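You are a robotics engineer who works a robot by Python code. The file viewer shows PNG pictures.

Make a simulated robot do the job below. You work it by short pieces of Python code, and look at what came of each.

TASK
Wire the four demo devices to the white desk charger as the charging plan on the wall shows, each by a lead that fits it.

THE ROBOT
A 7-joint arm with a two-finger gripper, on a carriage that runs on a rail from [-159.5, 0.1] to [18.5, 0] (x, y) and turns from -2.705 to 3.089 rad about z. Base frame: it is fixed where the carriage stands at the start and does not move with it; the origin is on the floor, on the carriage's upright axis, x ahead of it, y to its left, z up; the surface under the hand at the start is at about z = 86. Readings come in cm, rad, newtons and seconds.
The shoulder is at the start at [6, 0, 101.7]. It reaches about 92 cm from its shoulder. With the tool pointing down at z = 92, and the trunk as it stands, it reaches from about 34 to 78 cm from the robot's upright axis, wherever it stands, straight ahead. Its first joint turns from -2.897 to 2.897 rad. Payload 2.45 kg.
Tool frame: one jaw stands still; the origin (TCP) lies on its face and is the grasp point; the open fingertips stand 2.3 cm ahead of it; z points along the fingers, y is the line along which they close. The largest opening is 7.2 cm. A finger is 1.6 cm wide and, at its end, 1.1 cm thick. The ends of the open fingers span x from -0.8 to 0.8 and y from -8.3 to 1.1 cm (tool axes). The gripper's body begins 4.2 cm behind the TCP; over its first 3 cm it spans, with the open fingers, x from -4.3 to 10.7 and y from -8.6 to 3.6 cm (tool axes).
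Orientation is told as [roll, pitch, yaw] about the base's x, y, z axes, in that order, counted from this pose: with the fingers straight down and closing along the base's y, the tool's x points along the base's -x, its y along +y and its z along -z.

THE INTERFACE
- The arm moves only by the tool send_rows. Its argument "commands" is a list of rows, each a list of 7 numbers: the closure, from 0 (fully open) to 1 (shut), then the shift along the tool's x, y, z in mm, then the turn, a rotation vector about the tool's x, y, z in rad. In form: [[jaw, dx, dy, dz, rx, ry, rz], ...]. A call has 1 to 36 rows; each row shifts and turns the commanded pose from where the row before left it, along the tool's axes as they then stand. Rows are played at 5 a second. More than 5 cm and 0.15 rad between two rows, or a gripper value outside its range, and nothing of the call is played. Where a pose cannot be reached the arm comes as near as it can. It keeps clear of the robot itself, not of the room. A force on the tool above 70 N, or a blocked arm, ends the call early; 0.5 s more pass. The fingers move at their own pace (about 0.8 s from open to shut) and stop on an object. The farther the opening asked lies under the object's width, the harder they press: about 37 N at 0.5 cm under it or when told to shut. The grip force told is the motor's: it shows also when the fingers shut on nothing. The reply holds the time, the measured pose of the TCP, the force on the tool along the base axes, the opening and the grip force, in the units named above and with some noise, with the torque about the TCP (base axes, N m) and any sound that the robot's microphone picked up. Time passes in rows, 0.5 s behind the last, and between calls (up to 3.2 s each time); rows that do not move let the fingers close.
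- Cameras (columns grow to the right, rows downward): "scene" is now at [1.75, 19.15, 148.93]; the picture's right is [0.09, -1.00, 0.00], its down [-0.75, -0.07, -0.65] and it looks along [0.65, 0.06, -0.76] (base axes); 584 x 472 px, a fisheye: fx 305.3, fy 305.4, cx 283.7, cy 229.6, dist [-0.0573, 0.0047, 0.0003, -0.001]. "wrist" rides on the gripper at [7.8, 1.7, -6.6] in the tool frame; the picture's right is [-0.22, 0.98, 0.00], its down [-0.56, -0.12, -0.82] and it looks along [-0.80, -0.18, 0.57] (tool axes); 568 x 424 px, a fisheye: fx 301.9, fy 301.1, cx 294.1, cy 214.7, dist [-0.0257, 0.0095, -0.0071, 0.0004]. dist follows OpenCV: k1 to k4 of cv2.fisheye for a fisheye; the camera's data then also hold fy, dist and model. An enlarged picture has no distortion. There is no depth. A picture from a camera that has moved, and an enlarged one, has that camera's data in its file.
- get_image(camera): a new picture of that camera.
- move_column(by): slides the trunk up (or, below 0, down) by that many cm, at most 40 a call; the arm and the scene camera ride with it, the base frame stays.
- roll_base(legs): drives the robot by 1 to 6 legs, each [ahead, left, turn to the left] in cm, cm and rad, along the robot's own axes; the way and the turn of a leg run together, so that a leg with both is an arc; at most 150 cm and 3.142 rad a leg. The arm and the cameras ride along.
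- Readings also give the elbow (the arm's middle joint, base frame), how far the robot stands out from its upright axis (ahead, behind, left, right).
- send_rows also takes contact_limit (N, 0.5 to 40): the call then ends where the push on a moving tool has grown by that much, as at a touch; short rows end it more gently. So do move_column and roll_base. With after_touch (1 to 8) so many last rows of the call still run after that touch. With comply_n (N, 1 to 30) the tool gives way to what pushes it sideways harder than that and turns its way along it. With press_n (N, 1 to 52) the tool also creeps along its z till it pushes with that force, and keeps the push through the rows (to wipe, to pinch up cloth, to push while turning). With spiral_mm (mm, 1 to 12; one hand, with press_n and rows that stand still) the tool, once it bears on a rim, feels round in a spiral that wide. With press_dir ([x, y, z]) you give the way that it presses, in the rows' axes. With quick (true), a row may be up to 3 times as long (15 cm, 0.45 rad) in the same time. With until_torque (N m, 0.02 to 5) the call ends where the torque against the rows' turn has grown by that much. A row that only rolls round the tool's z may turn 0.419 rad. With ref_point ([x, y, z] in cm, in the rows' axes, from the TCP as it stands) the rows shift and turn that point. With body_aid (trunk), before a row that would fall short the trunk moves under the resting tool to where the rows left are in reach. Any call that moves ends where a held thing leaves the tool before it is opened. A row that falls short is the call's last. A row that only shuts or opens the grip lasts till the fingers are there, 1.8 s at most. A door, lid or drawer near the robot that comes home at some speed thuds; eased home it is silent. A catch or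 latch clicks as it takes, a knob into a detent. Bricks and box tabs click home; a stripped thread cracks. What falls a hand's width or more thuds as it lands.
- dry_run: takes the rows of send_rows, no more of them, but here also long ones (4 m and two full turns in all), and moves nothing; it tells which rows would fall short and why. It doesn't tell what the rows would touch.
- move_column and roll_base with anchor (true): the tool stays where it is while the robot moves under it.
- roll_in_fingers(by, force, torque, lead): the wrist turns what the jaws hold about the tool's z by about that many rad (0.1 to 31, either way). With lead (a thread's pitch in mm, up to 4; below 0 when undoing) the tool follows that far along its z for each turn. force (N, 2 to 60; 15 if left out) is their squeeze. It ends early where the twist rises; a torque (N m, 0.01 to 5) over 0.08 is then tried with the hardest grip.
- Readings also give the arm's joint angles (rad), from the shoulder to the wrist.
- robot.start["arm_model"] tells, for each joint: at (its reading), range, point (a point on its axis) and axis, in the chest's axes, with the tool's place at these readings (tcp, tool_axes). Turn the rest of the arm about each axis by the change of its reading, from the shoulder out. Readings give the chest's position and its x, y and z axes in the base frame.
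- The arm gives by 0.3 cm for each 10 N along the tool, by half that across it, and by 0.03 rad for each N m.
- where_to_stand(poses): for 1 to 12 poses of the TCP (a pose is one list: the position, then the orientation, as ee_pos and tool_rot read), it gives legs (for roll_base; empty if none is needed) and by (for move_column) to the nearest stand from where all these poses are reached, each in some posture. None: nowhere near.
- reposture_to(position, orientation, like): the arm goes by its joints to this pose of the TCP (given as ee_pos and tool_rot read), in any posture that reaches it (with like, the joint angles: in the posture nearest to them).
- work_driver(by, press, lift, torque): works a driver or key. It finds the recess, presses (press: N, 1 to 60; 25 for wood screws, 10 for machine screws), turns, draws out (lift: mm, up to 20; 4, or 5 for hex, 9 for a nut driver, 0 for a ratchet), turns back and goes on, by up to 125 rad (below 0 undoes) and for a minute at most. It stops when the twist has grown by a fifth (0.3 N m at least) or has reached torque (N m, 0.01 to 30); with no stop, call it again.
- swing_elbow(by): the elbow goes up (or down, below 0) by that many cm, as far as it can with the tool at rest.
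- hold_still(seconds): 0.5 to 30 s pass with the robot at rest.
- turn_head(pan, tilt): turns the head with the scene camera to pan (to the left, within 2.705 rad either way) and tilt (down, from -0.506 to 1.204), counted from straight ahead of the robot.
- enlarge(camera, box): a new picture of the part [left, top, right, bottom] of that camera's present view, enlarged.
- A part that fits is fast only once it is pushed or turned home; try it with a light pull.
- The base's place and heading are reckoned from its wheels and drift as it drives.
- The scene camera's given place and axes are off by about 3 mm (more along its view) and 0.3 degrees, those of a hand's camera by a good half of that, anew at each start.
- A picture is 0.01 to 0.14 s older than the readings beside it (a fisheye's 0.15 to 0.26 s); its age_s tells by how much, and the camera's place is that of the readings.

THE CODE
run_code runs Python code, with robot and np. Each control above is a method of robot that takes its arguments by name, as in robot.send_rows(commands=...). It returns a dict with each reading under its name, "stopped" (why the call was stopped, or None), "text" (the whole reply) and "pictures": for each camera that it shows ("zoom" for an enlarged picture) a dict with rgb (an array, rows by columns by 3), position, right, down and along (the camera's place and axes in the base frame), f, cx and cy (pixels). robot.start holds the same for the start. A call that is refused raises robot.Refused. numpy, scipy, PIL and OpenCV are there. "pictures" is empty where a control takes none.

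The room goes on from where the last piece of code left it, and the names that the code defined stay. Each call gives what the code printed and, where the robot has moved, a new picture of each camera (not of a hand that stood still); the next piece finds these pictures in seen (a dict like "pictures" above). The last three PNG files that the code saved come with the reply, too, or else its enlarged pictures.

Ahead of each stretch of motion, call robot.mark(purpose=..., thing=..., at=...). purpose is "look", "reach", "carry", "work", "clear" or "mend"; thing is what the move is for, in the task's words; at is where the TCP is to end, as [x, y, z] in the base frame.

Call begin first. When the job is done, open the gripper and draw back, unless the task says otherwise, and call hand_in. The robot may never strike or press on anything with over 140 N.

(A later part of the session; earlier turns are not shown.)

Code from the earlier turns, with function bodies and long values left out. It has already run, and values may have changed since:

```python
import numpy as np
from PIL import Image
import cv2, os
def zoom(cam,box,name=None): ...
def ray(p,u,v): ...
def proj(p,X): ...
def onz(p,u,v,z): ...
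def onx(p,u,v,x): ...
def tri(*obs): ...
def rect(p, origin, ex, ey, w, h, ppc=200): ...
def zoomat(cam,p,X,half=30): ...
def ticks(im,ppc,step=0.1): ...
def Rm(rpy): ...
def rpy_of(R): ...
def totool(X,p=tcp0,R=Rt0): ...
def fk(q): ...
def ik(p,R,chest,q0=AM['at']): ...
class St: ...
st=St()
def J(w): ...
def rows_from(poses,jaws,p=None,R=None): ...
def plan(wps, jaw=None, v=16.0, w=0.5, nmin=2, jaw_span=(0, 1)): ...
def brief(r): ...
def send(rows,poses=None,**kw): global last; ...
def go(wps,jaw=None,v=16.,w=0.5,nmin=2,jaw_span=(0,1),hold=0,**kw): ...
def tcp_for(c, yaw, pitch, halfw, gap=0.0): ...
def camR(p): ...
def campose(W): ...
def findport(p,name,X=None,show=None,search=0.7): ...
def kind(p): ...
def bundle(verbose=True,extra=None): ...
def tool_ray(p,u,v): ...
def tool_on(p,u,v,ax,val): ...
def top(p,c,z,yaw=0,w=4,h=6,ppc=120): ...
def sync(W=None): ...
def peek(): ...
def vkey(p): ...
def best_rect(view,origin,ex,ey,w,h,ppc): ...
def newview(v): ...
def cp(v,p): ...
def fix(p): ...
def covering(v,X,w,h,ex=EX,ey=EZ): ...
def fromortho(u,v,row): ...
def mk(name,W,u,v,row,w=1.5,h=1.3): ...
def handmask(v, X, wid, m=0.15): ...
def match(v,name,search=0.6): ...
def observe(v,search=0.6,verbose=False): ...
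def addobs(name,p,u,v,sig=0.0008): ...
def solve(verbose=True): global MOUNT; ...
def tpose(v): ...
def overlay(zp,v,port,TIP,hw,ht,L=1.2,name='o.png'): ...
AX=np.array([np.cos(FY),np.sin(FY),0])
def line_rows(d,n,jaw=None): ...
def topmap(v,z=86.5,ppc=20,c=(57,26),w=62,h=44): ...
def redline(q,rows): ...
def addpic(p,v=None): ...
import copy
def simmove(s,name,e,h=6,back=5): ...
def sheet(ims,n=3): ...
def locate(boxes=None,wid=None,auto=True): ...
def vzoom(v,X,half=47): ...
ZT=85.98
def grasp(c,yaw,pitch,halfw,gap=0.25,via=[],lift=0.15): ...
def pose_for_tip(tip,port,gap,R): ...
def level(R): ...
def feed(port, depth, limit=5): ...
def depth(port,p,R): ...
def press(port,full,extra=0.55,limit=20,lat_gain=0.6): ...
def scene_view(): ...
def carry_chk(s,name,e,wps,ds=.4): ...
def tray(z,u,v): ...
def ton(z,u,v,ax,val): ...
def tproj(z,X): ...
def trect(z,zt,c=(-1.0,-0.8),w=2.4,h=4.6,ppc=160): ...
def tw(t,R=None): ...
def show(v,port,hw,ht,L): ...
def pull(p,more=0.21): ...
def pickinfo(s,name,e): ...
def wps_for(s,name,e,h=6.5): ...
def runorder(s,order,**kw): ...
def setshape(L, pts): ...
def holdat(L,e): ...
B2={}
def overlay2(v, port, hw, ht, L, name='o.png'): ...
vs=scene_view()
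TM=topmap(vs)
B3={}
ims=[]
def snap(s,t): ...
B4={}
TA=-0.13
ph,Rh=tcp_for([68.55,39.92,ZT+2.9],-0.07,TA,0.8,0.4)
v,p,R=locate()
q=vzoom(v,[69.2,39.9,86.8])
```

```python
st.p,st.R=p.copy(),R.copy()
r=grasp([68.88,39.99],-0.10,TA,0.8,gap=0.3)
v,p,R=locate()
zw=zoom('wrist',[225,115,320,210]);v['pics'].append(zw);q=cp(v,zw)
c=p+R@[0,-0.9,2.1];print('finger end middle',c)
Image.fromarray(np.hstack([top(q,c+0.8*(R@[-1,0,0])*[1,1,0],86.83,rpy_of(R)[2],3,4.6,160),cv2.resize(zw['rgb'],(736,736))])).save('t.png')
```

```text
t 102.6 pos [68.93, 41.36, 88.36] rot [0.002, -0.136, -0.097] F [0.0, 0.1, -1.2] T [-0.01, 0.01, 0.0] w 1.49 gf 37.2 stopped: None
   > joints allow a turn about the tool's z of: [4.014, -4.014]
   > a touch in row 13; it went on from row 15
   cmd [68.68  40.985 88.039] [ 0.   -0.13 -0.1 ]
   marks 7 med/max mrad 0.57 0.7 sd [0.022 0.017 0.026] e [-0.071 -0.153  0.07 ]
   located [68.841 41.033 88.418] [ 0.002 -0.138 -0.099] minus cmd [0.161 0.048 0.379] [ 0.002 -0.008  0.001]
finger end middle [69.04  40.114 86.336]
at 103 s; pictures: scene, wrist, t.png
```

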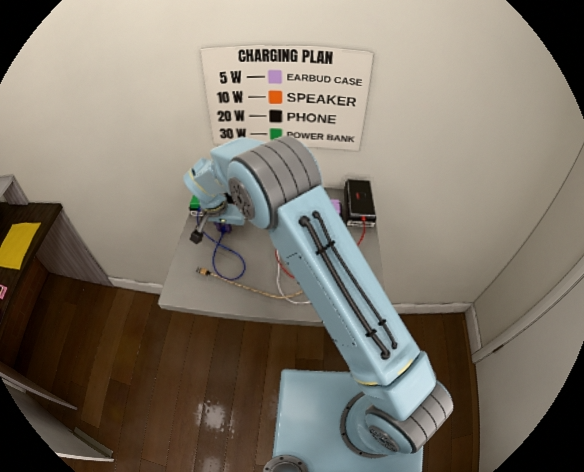

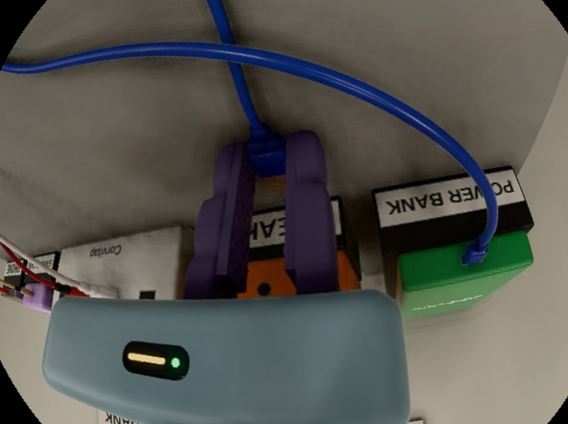

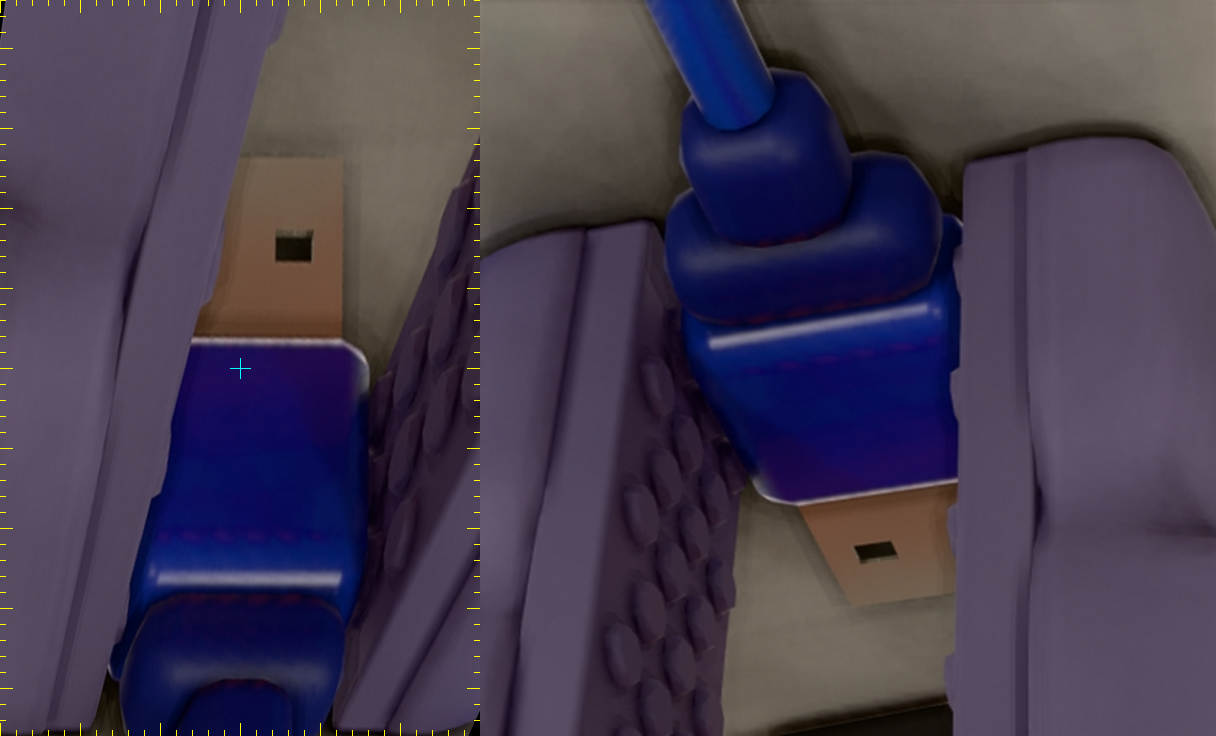

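```python
st.p,st.R=p.copy(),R.copy()
yw=rpy_of(R)[2];fw=np.array([np.cos(yw),np.sin(yw),0])
Xt=c+fw*2.08;Xt[2]=86.62;TIP=R.T@(Xt-p);TIP[1]=-0.945;print(TIP)
RI=level(R);pt=pose_for_tip(TIP,'30',0.55,RI);print(pt);pit=rpy_of(R)[1]
robot.mark(purpose='carry',thing="blue lead's USB-A plug to the charger's 30 W port",at=[float(x) for x in pt+[1.7,0,0]])
wps=[tw([70.6,38.6,90.2],[0,pit,-0.09]),tw([70.3,30,93.4],[0,pit,-0.08]),tw([70.8,21,93.2],[0,pit,-0.02]),tw([71.7,19.65,92.0]),(pt,RI)]
r=go(wps,v=11)
v,p,R=locate();overlay2(v,'30',0.585,0.225,1.16)
```

```text
[-2.099 -0.945  2.104]
[70.152 20.68  92.494]
t 106.5 pos [70.07, 20.83, 92.46] rot [-0.004, -0.135, -0.01] F [0.0, -0.5, -0.4] T [0.03, -0.01, 0.02] w 1.49 gf 36.9 stopped: None
   > joints allow a turn about the tool's z of: [4.712, -3.84]
   cmd [70.152 20.68  92.494] [ 0.002 -0.138 -0.002]
   marks 15 med/max mrad 0.17 0.72 sd [0.01  0.006 0.012] e [ 0.082 -0.041  0.066]
   located [69.987 20.74  92.54 ] [-0.003 -0.136 -0.01 ] minus cmd [-0.165  0.06   0.046] [-0.005  0.001 -0.008]
   depth [-0.726  0.032  0.047]
at 106 s; pictures: scene, wrist, o.png
```

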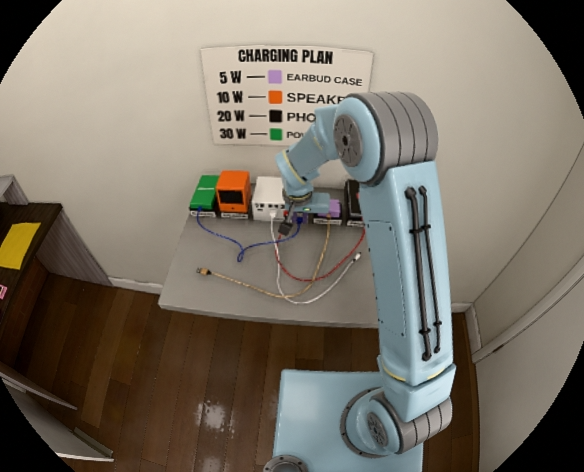

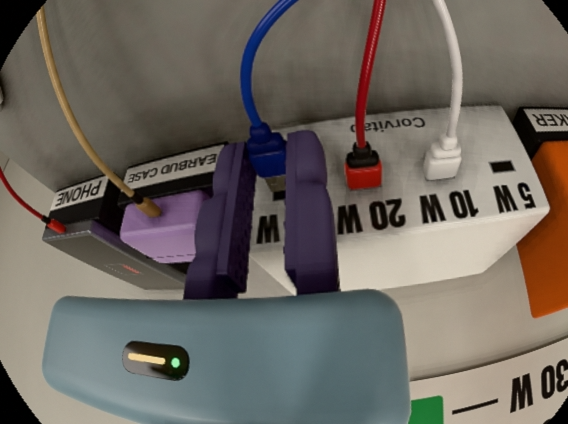

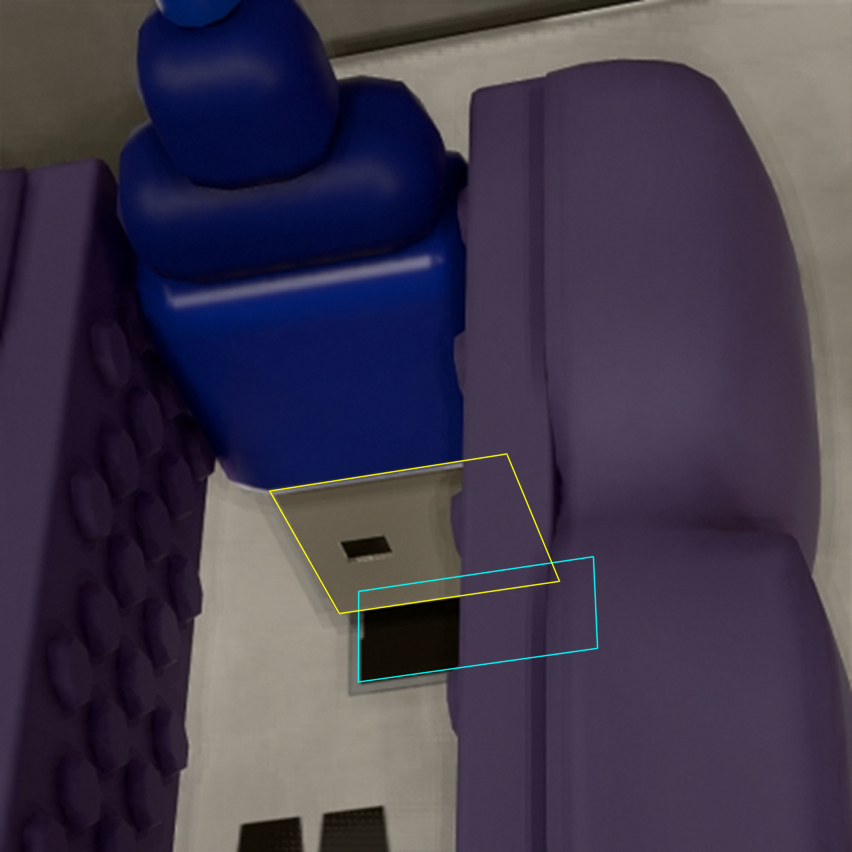

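```python
st.p,st.R=p.copy(),R.copy()
robot.mark(purpose='work',thing="push the blue lead's USB-A plug into the 30 W port",at=[float(x) for x in p+AX*1.9])
r=feed('30',0.5,limit=8)
if not r['stopped']:
    r=press('30',1.19,extra=0.58,limit=22,lat_gain=0)
v,p,R=locate();overlay2(v,'30',0.585,0.225,1.16)
```

```text
gap 0.726 lateral [-0.    -0.03  -0.047]
t 109.3 pos [70.98, 20.9, 92.52] rot [-0.006, -0.129, -0.002] F [-4.1, 0.6, 1.1] T [-0.04, 0.04, -0.03] w 1.49 gf 36.9 stopped: None
   > joints allow a turn about the tool's z of: [4.712, -3.84]
   cmd [71.213 20.707 92.493] [-0.003 -0.136 -0.01 ]
t 112.1 pos [71.93, 20.86, 92.63] rot [-0.005, -0.122, -0.002] F [-12.1, -0.3, 1.8] T [0.0, 0.22, -0.07] w 1.49 gf 37.0 stopped: None
   > joints allow a turn about the tool's z of: [4.712, -3.84]
   > heard: snap
   cmd [72.483 20.704 92.493] [-0.003 -0.136 -0.01 ]
   marks 15 med/max mrad 0.26 0.84 sd [0.013 0.007 0.01 ] e [-0.068 -0.045  0.121]
   located [71.941 20.715 92.506] [-0.005 -0.124 -0.004] minus cmd [-0.542  0.011  0.013] [-0.002  0.012  0.006]
   depth [ 1.212  0.017 -0.013]
at 112 s; pictures: scene, wrist, o.png
```

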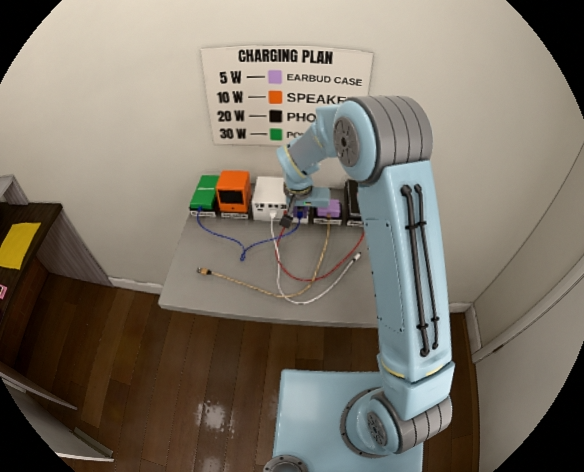

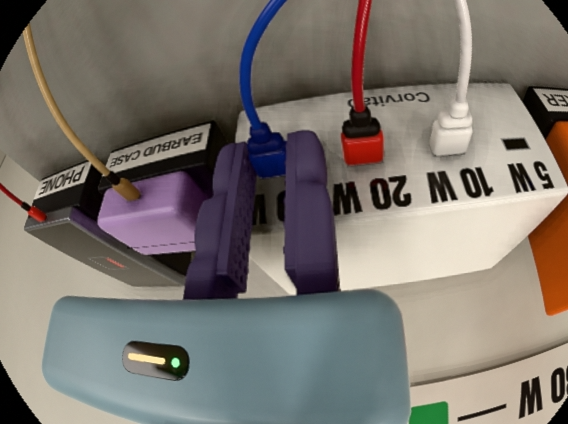

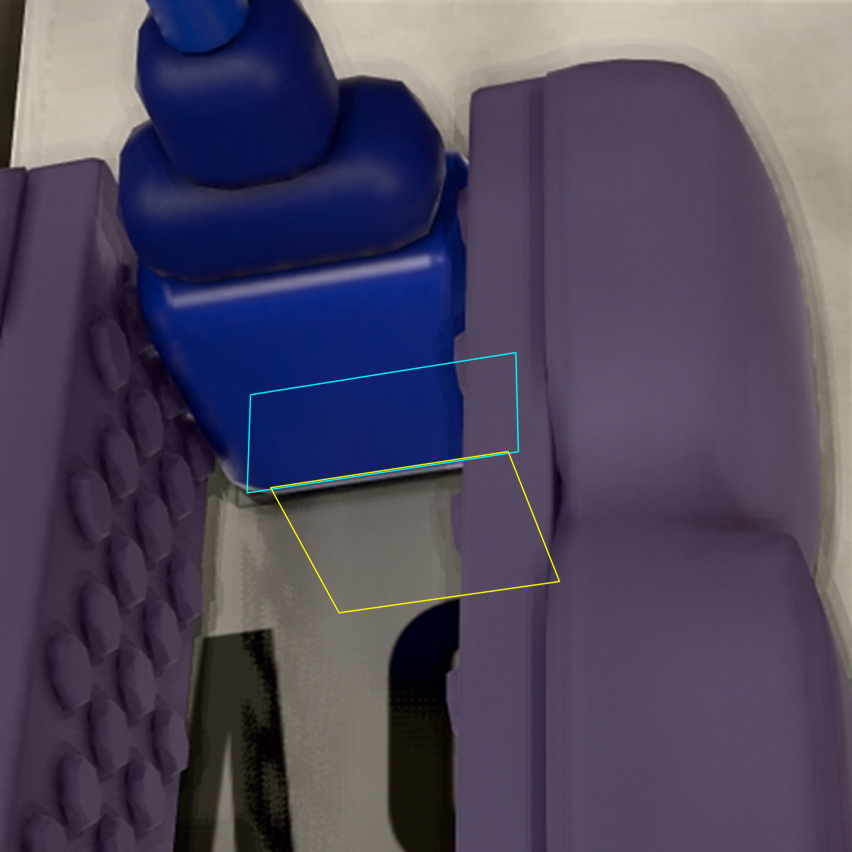

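```python
robot.mark(purpose='work',thing="light pull on the blue lead's USB-A plug",at=[float(x) for x in p])
r=pull(p,0.2)
v,p,R=locate();print('depth',depth('30',p,R))
vs=scene_view();TM=topmap(vs)
Image.fromarray(TM).save('top.png')
qs=vzoom(vs,[55,43,86.8],25)
Image.fromarray(np.hstack([top(qs,[54.8,42.3],86.85,1.4,5,6,110),cv2.resize(qs['rgb'],(660,660))])).save('t.png')
```

```text
t 113.2 pos [71.89, 20.84, 92.6] rot [-0.004, -0.14, 0.001] F [8.0, 0.6, -0.6] T [0.06, -0.13, 0.07] w 1.49 gf 36.6 stopped: None
   > mean force: [7.48, 0.69, -0.55]
   > joints allow a turn about the tool's z of: [4.712, -3.84]
   cmd [71.741 20.706 92.493] [-0.003 -0.136 -0.01 ]
   marks 15 med/max mrad 0.23 0.9 sd [0.013 0.007 0.01 ] e [-0.073 -0.031  0.016]
   located [71.909 20.699 92.476] [-0.002 -0.142  0.   ] minus cmd [ 0.168 -0.007 -0.016] [ 0.001 -0.005  0.01 ]
depth [ 1.215  0.016 -0.004]
at 113 s; pictures: scene, wrist, top.png, t.png
```

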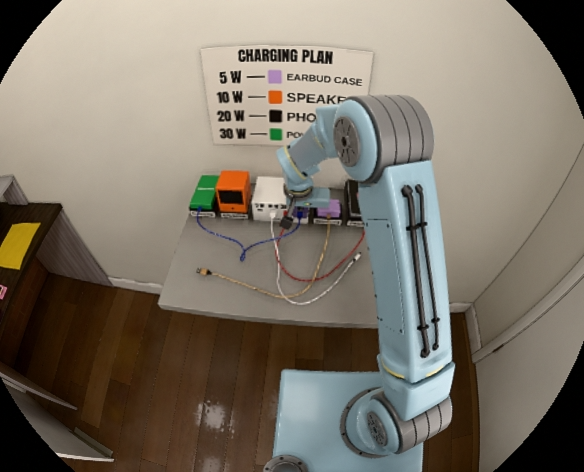

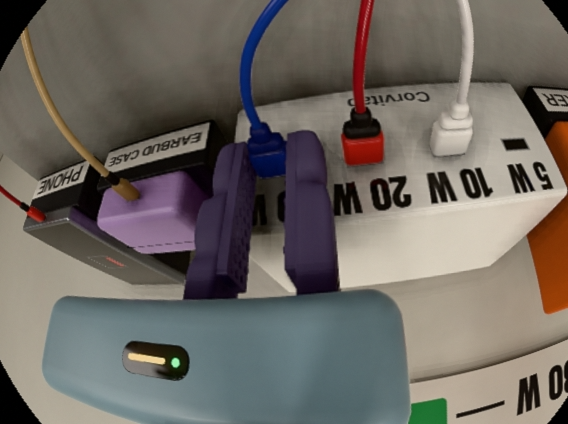

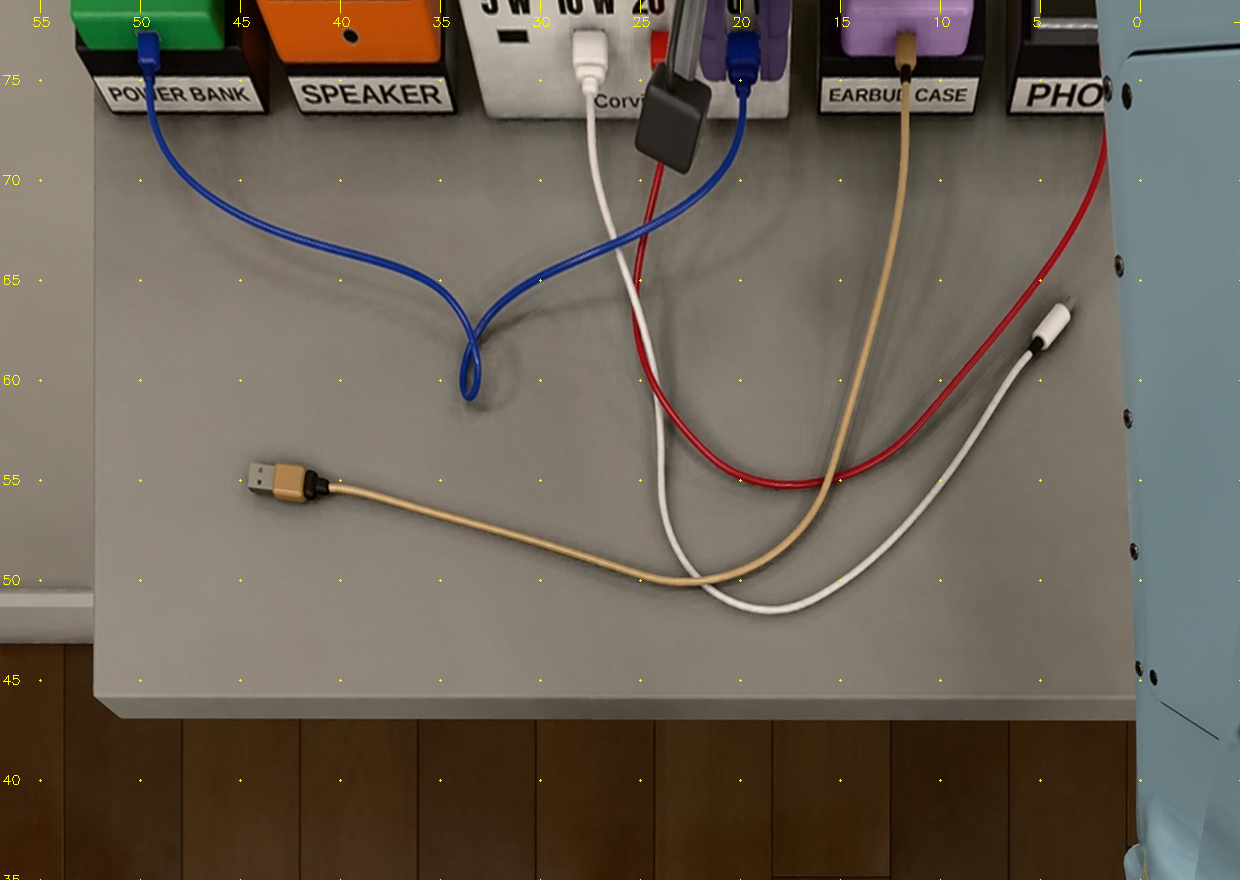

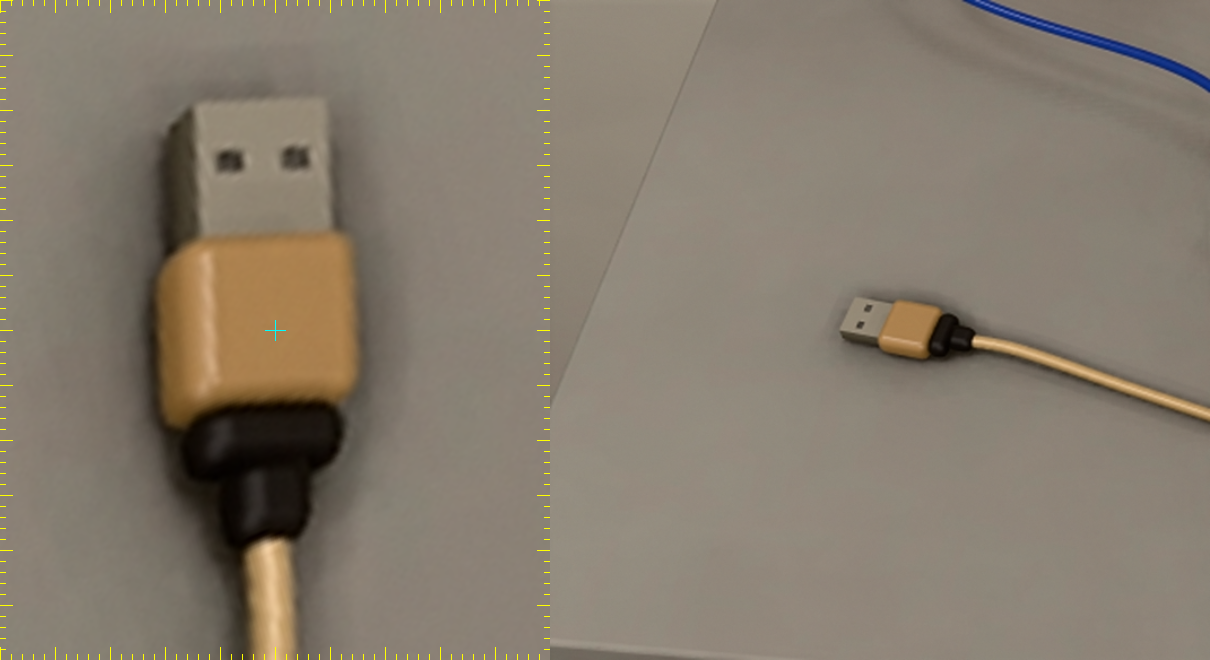

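```python
robot.mark(purpose='clear',thing="blue lead's USB-A plug",at=[70.8,20.8,94.4])
r=send([[J(2.0),0,0,0,0,0,0],[J(2.4),0,1.0,0,0,0,0]])
TA=-0.2
ph,Rh=tcp_for([54.69,41.9,ZT+3.0],1.45,TA,0.8,0.45);print(ph)
robot.mark(purpose='reach',thing="tan lead's USB-A plug",at=[float(ph[0]),float(ph[1]),88.4])
wps=[([70.8,20.8,94.4],None),([63,30,98.6],[0,-0.17,0.6]),([54.3,40.3,96.5],[0,-0.2,1.33]),(ph,Rh)]
print(robot.dry_run(commands=plan(wps,v=13,w=0.62)[0])['text'])
r=go(wps,jaw=J(2.8),v=13,w=0.62)
v,p,R=locate()
q=vzoom(v,[54.8,42.6,86.8])
Image.fromarray(np.hstack([top(q,[54.69,42.0],86.83,1.45,4,5.5,130),cv2.resize(q['rgb'],(715,715))])).save('t.png')
```

```text
t 115.2 pos [71.72, 20.82, 92.73] rot [-0.005, -0.133, 0.001] F [0.6, 0.3, -0.5] T [0.0, 0.0, -0.02] w 2.35 gf 0.1 stopped: None
   > joints allow a turn about the tool's z of: [4.712, -3.84]
   cmd [71.742 20.806 92.492] [-0.003 -0.136 -0.01 ]
[53.394 41.597 91.393]
every row is in reach
t 120.1 pos [53.13, 41.64, 91.5] rot [0.005, -0.198, 1.456] F [1.4, -0.4, -0.3] T [0.0, 0.0, -0.01] w 2.78 gf 0.1 stopped: None
   > joints allow a turn about the tool's z of: [5.76, -2.967]
   cmd [53.394 41.597 91.393] [-0.   -0.2   1.45]
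   marks 7 med/max mrad 0.15 1.43 sd [0.036 0.036 0.04 ] e [-0.191 -0.124  0.047]
   located [52.9   41.467 91.554] [ 0.007 -0.197  1.454] minus cmd [-0.494 -0.13   0.161] [0.007 0.003 0.004]
at 120 s; pictures: scene, wrist, t.png
```

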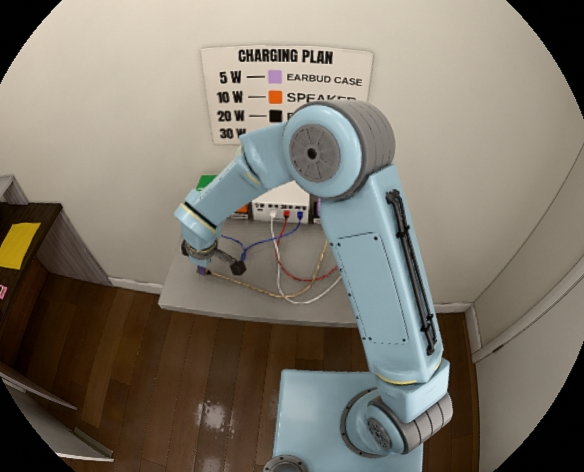

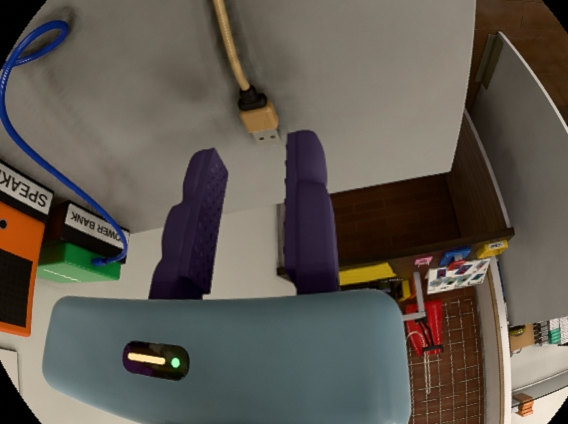

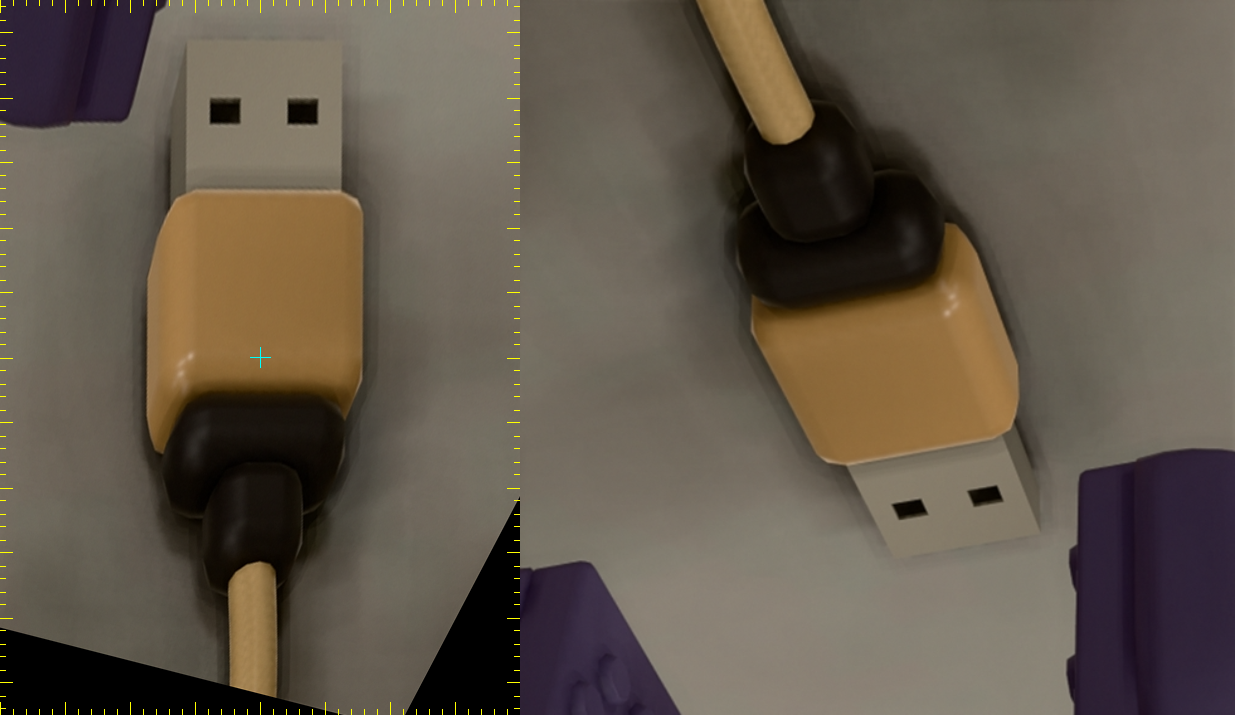

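```python
st.p,st.R=p.copy(),R.copy()
ph,Rh=tcp_for([54.73,42.1,ZT+1.5],1.45,TA,0.8,0.33)
r=grasp([54.73,42.1],1.45,TA,0.8,gap=0.33,via=[(ph,Rh)])
v,p,R=locate()
zw=zoom('wrist',[225,115,320,210]);v['pics'].append(zw);q=cp(v,zw)
c=p+R@[0,-0.9,2.1];print('finger end middle',c,'lowest corner',c[2]-0.8*abs(np.sin(rpy_of(R)[1])))
Image.fromarray(np.hstack([top(q,c+0.8*(R@[-1,0,0])*[1,1,0],86.83,rpy_of(R)[2],3,4.6,160),cv2.resize(zw['rgb'],(736,736))])).save('t.png')
```

```text
t 123.8 pos [53.97, 42.01, 88.45] rot [-0.001, -0.205, 1.448] F [0.0, -0.4, 0.2] T [0.0, -0.02, 0.01] w 1.48 gf 36.8 stopped: None
   > joints allow a turn about the tool's z of: [5.061, -2.967]
   > a touch in row 12; it went on from row 16
   cmd [53.712 41.763 88.068] [-0.   -0.2   1.45]
   marks 2 med/max mrad 1.0 1.31 sd [0.094 0.055 0.045] e [-0.106 -0.028  0.158]
   located [53.939 41.79  88.444] [-0.001 -0.207  1.447] minus cmd [0.227 0.026 0.376] [-0.001 -0.007 -0.003]
finger end middle [54.888 42.106 86.39 ] lowest corner 86.22569945419022
at 124 s; pictures: scene, wrist, t.png
```

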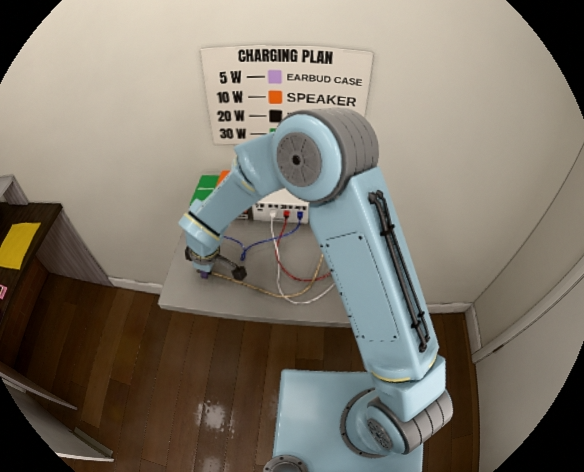

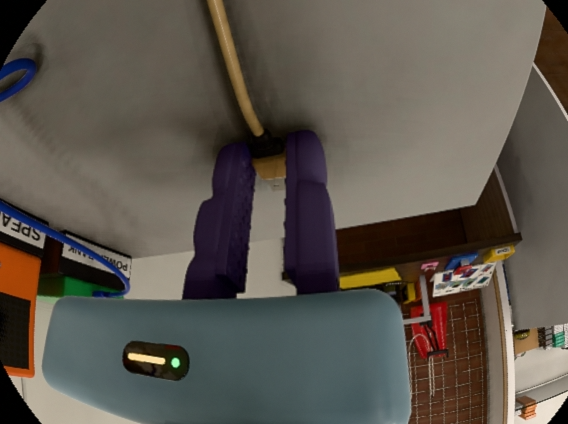

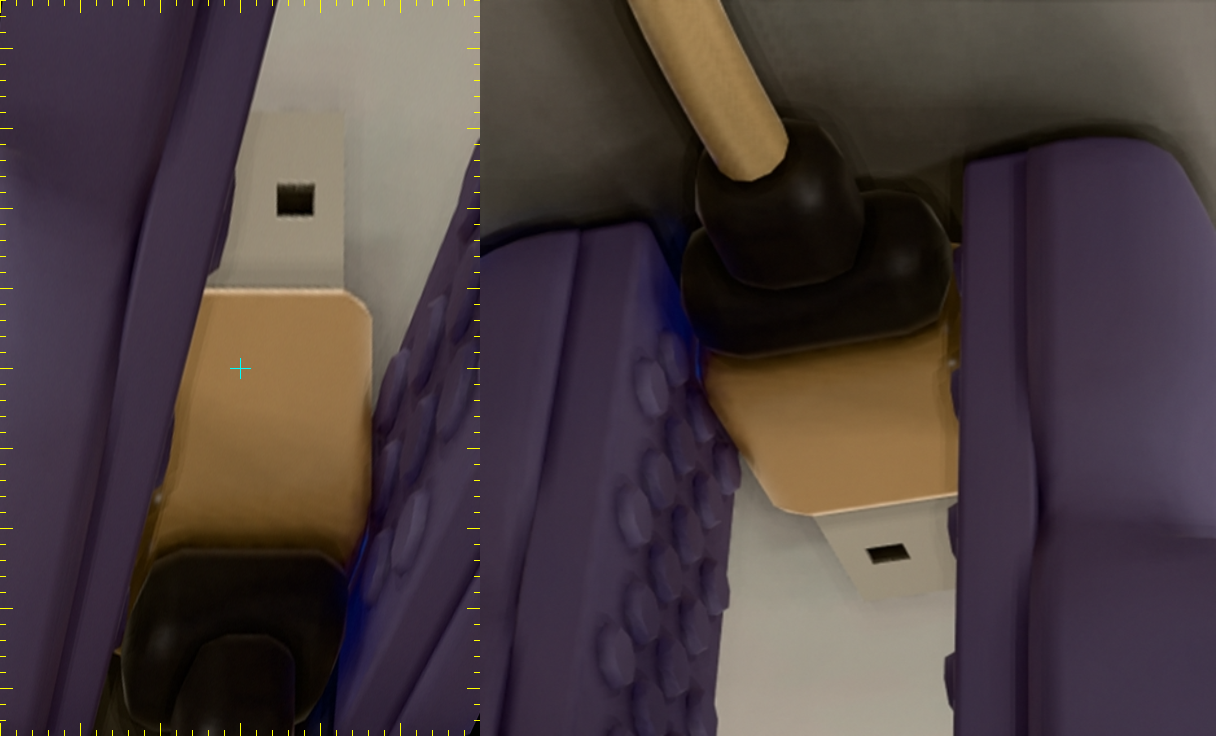

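```python
st.p,st.R=p.copy(),R.copy()
yw=rpy_of(R)[2];fw=np.array([np.cos(yw),np.sin(yw),0])
Xt=c+fw*2.35;Xt[2]=86.62;TIP=R.T@(Xt-p);TIP[1]=-0.95;print(TIP)
RI=level(R);pt=pose_for_tip(TIP,'5',0.7,RI);print(pt);pit=rpy_of(R)[1]
robot.mark(purpose='carry',thing="tan lead's USB-A plug to the charger's 5 W port",at=[float(x) for x in pt+[1.9,0,0]])
wps=[tw([54.6,43.8,90.8],[0,pit,1.33]),tw([56,40.5,96.5],[0,pit,0.95]),tw([63,34.2,97.3],[0,pit,0.35]),tw([70,30.9,93.3],[0,pit,0.03]),(pt,RI)]
print(robot.dry_run(commands=plan(wps,v=12,w=0.62)[0])['text'])
r=go(wps,v=12,w=0.62)
v,p,R=locate();overlay2(v,'5',0.585,0.225,1.16)
```

```text
[-2.347 -0.95   2.357]
[69.609 31.464 92.52 ]
every row is in reach
t 128.5 pos [69.91, 31.72, 92.76] rot [-0.003, -0.208, 0.003] F [-0.2, 0.1, 0.3] T [0.01, 0.01, 0.01] w 1.48 gf 37.2 stopped: None
   > joints allow a turn about the tool's z of: [4.363, -4.014]
   cmd [69.609 31.464 92.52 ] [-0.001 -0.207 -0.002]
   marks 16 med/max mrad 0.17 10.26 sd [0.008 0.008 0.011] e [-0.145 -0.193  0.19 ]
   located [69.694 31.462 92.858] [-0.002 -0.21   0.003] minus cmd [ 0.086 -0.002  0.339] [-0.    -0.003  0.005]
   depth [-0.604  0.011  0.349]
at 129 s; pictures: scene, wrist, o.png
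```

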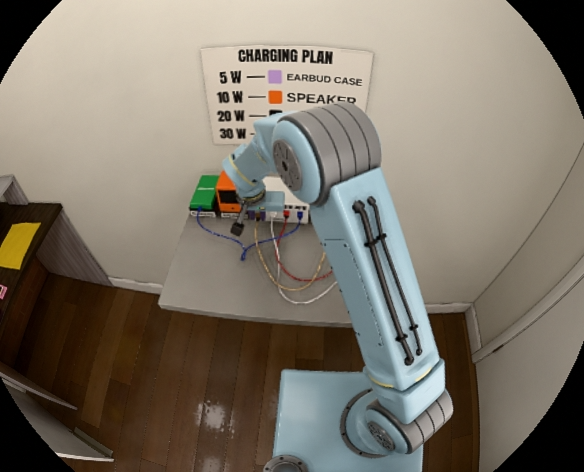

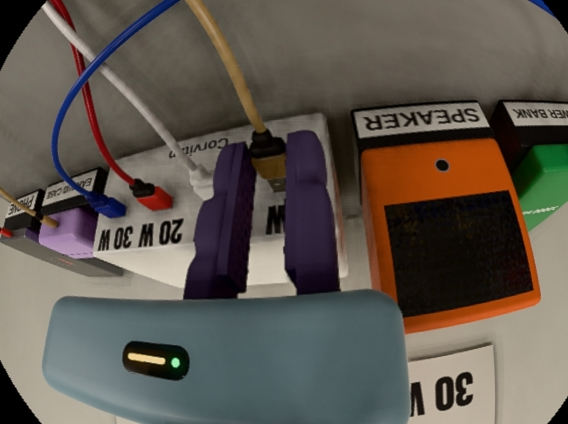

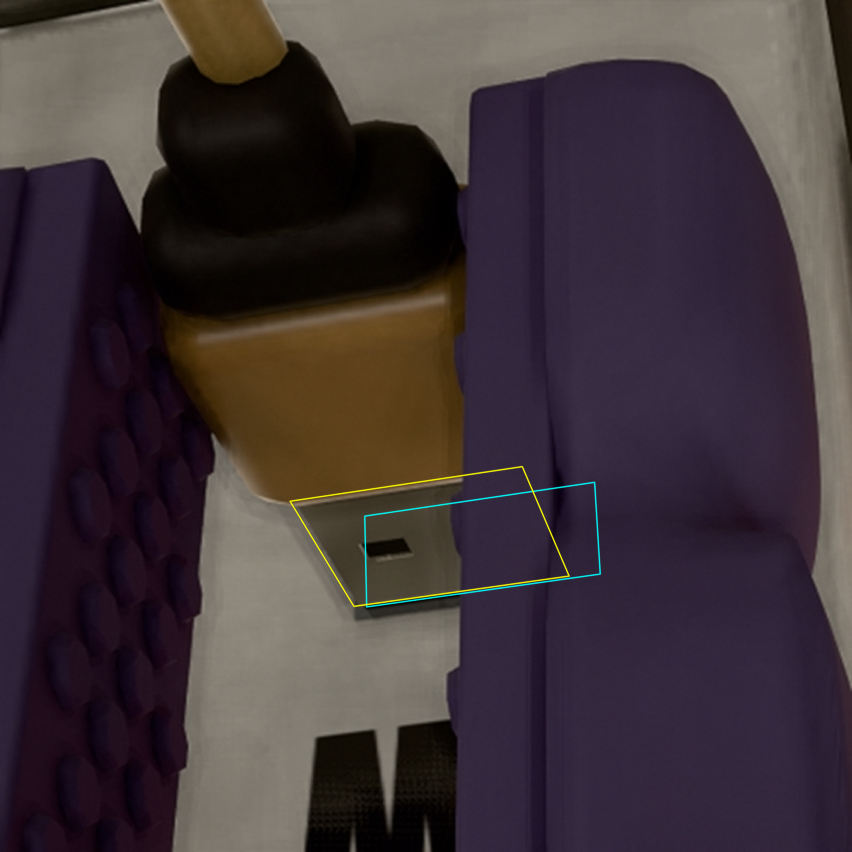

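```python
st.p,st.R=p.copy(),R.copy()
robot.mark(purpose='work',thing="push the tan lead's USB-A plug into the 5 W port",at=[float(x) for x in p+AX*1.8+[0,0,-0.35]])
d=depth('5',p,R)
r=send(line_rows(np.array([0,-d[1],-d[2]+0.02])+AX*0.3,3))
v,p,R=locate();overlay2(v,'5',0.585,0.225,1.16)
d=depth('5',p,R)
if np.abs(d[1:]).max()<0.1:
    st.p,st.R=p.copy(),R.copy()
    lat=np.array([0,-d[1],-d[2]]);L=-d[0]+0.5
    r=send(line_rows(lat+AX*0.05,1)+line_rows(AX*(L-0.05),8),contact_limit=8)
    if not r['stopped']:
        r=press('5',1.19,extra=0.58,limit=22,lat_gain=0)
    v,p,R=locate();overlay2(v,'5',0.585,0.225,1.16,name='o2.png')
```

```text
t 129.5 pos [70.1, 31.59, 92.3] rot [-0.003, -0.208, 0.003] F [-0.3, 0.4, -0.3] T [0.0, -0.02, 0.0] w 1.48 gf 37.0 stopped: None
   > joints allow a turn about the tool's z of: [4.363, -4.014]
   cmd [69.994 31.45  92.529] [-0.002 -0.21   0.003]
   marks 16 med/max mrad 0.15 10.99 sd [0.007 0.007 0.011] e [-0.222 -0.013 -0.012]
   located [69.998 31.472 92.367] [-0.002 -0.21   0.003] minus cmd [ 0.004  0.022 -0.163] [ 0. -0.  0.]
   depth [-0.299  0.022 -0.142]
at 130 s; pictures: scene, wrist, o.png
```

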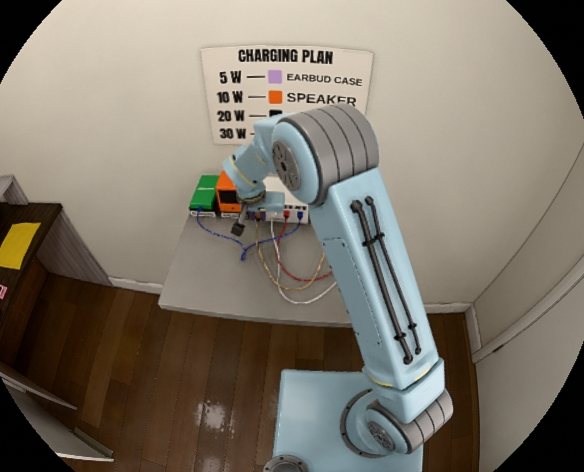

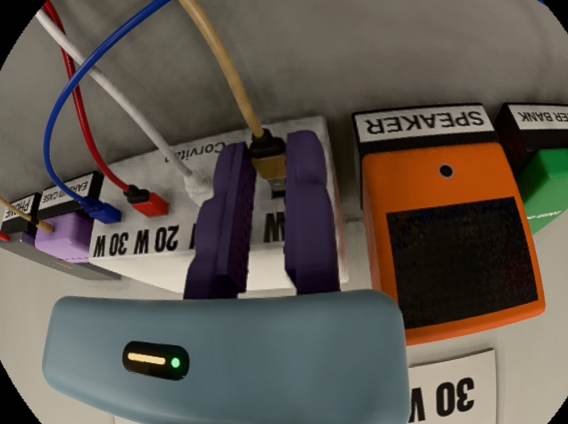

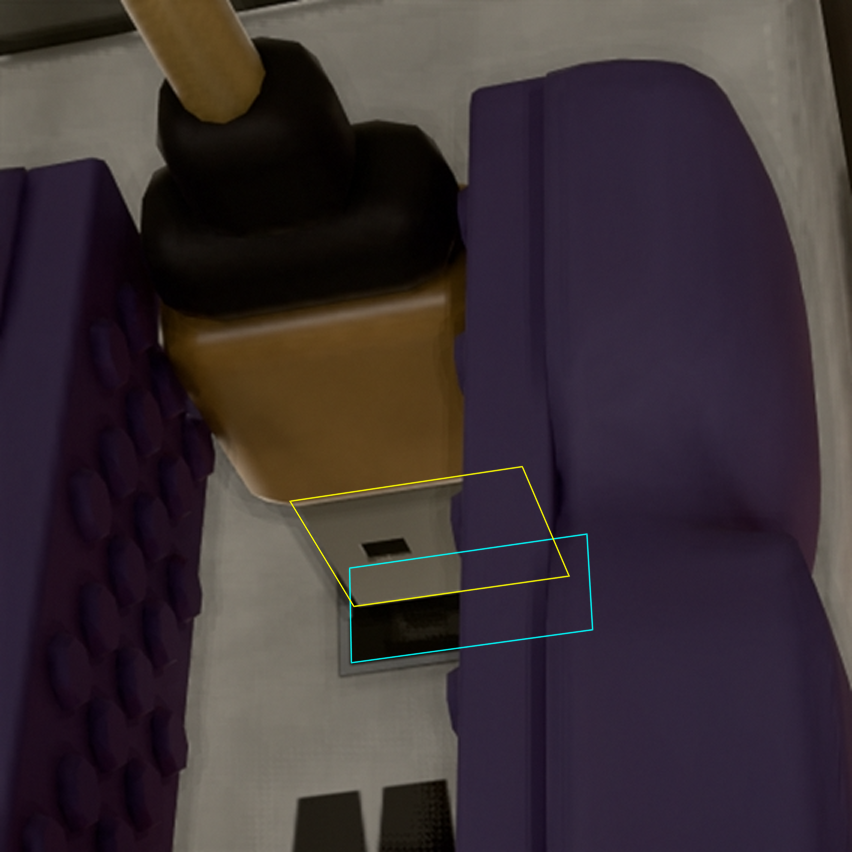

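```python
st.p,st.R=p.copy(),R.copy()
d=depth('5',p,R)
r=send(line_rows(np.array([0,-d[1],-d[2]])+AX*0.07,1)+[[1,0,0,0,0,0,0]])
v,p,R=locate();overlay2(v,'5',0.585,0.225,1.16)
d=depth('5',p,R)
if np.abs(d[1:]).max()<0.08:
    st.p,st.R=p.copy(),R.copy()
    lat=np.array([0,-d[1],-d[2]]);L=-d[0]+0.5
    r=send(line_rows(lat+AX*0.05,1)+line_rows(AX*(L-0.05),8),contact_limit=8)
    if not r['stopped']:
        r=press('5',1.19,extra=0.58,limit=22,lat_gain=0)
    v,p,R=locate();overlay2(v,'5',0.585,0.225,1.16,name='o2.png')
```

```text
t 130.4 pos [70.16, 31.67, 92.46] rot [-0.003, -0.208, 0.003] F [0.3, 0.5, -0.6] T [-0.01, -0.02, -0.01] w 1.48 gf 37.3 stopped: None
   > joints allow a turn about the tool's z of: [4.363, -4.014]
   cmd [70.068 31.45  92.509] [-0.002 -0.21   0.003]
   marks 16 med/max mrad 0.14 7.91 sd [0.007 0.007 0.011] e [-0.055 -0.011  0.028]
   located [70.177 31.467 92.52 ] [-0.002 -0.211  0.003] minus cmd [0.109 0.016 0.011] [ 0. -0.  0.]
   depth [-0.12   0.017  0.012]
t 132.4 pos [70.54, 31.58, 92.57] rot [-0.003, -0.21, 0.003] F [-1.0, -0.1, 1.9] T [-0.02, 0.03, -0.02] w 1.48 gf 36.7 stopped: None
   > joints allow a turn about the tool's z of: [4.363, -4.014]
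   cmd [70.797 31.449 92.508] [-0.002 -0.211  0.003]
t 135.1 pos [71.55, 31.7, 92.53] rot [-0.004, -0.2, -0.002] F [-9.0, 0.0, 0.2] T [-0.02, 0.16, -0.08] w 1.48 gf 37.6 stopped: None
   > joints allow a turn about the tool's z of: [4.363, -3.84]
   > heard: snap
   cmd [72.067 31.446 92.508] [-0.002 -0.211  0.003]
   marks 14 med/max mrad 0.22 1.09 sd [0.008 0.009 0.01 ] e [-0.087 -0.064 -0.031]
   located [71.495 31.45  92.532] [-0.003 -0.201 -0.003] minus cmd [-0.572  0.004  0.023] [-0.001  0.01  -0.006]
   depth [ 1.173 -0.02  -0.004]
at 135 s; pictures: scene, wrist, o.png, o2.png
```

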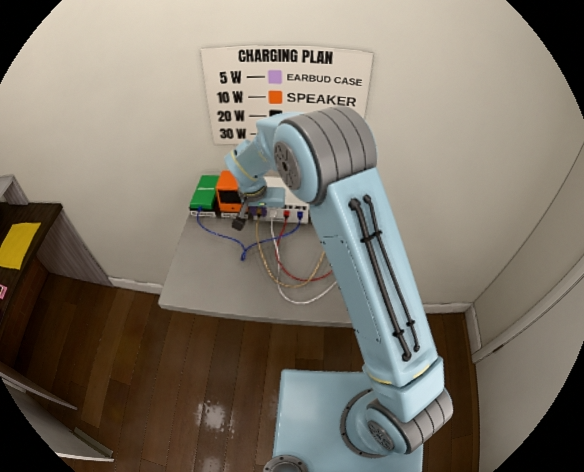

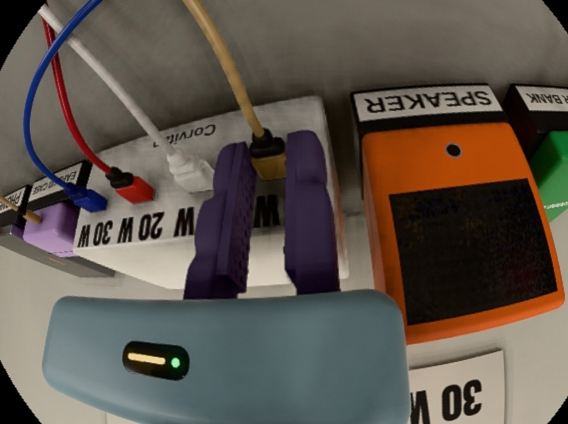

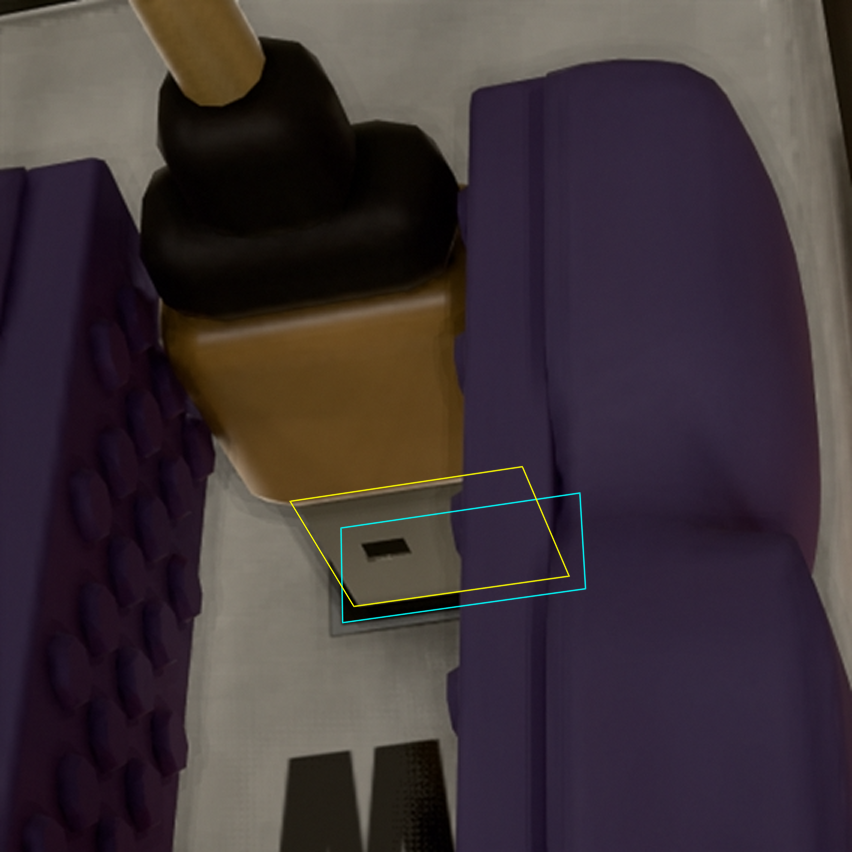

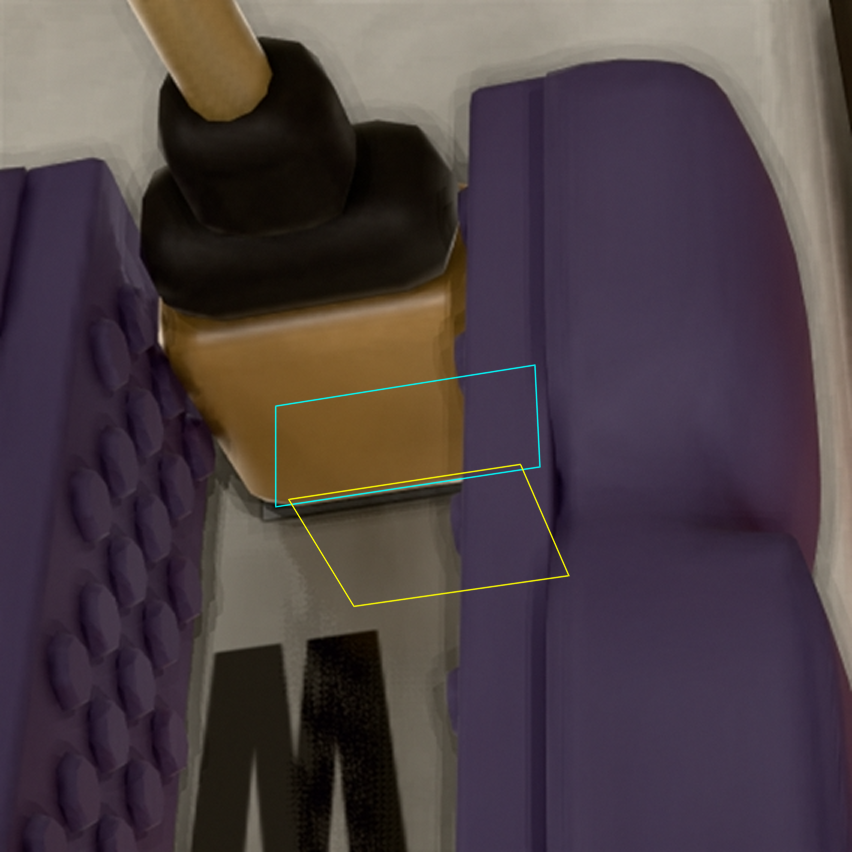

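```python
robot.mark(purpose='work',thing="light pull on the tan lead's USB-A plug",at=[float(x) for x in p])
r=pull(p,0.14)
v,p,R=locate();print('depth',depth('5',p,R))
vs=scene_view();TM2=topmap(vs)
Image.fromarray(TM2).save('top.png')
```

```text
t 136.2 pos [71.51, 31.67, 92.5] rot [-0.001, -0.212, 0.003] F [5.0, 3.6, -0.7] T [0.08, -0.1, 0.11] w 1.48 gf 37.1 stopped: None
   > mean force: [5.13, 3.31, -0.76]
   > joints allow a turn about the tool's z of: [4.363, -4.014]
   cmd [71.355 31.447 92.508] [-0.002 -0.211  0.003]
   marks 15 med/max mrad 0.23 1.03 sd [0.007 0.009 0.009] e [-0.078 -0.048 -0.033]
   located [71.495 31.425 92.503] [ 0.001 -0.215  0.002] minus cmd [ 0.141 -0.022 -0.005] [ 0.003 -0.004 -0.   ]
depth [ 1.206 -0.019  0.004]
at 136 s; pictures: scene, wrist, top.png
```

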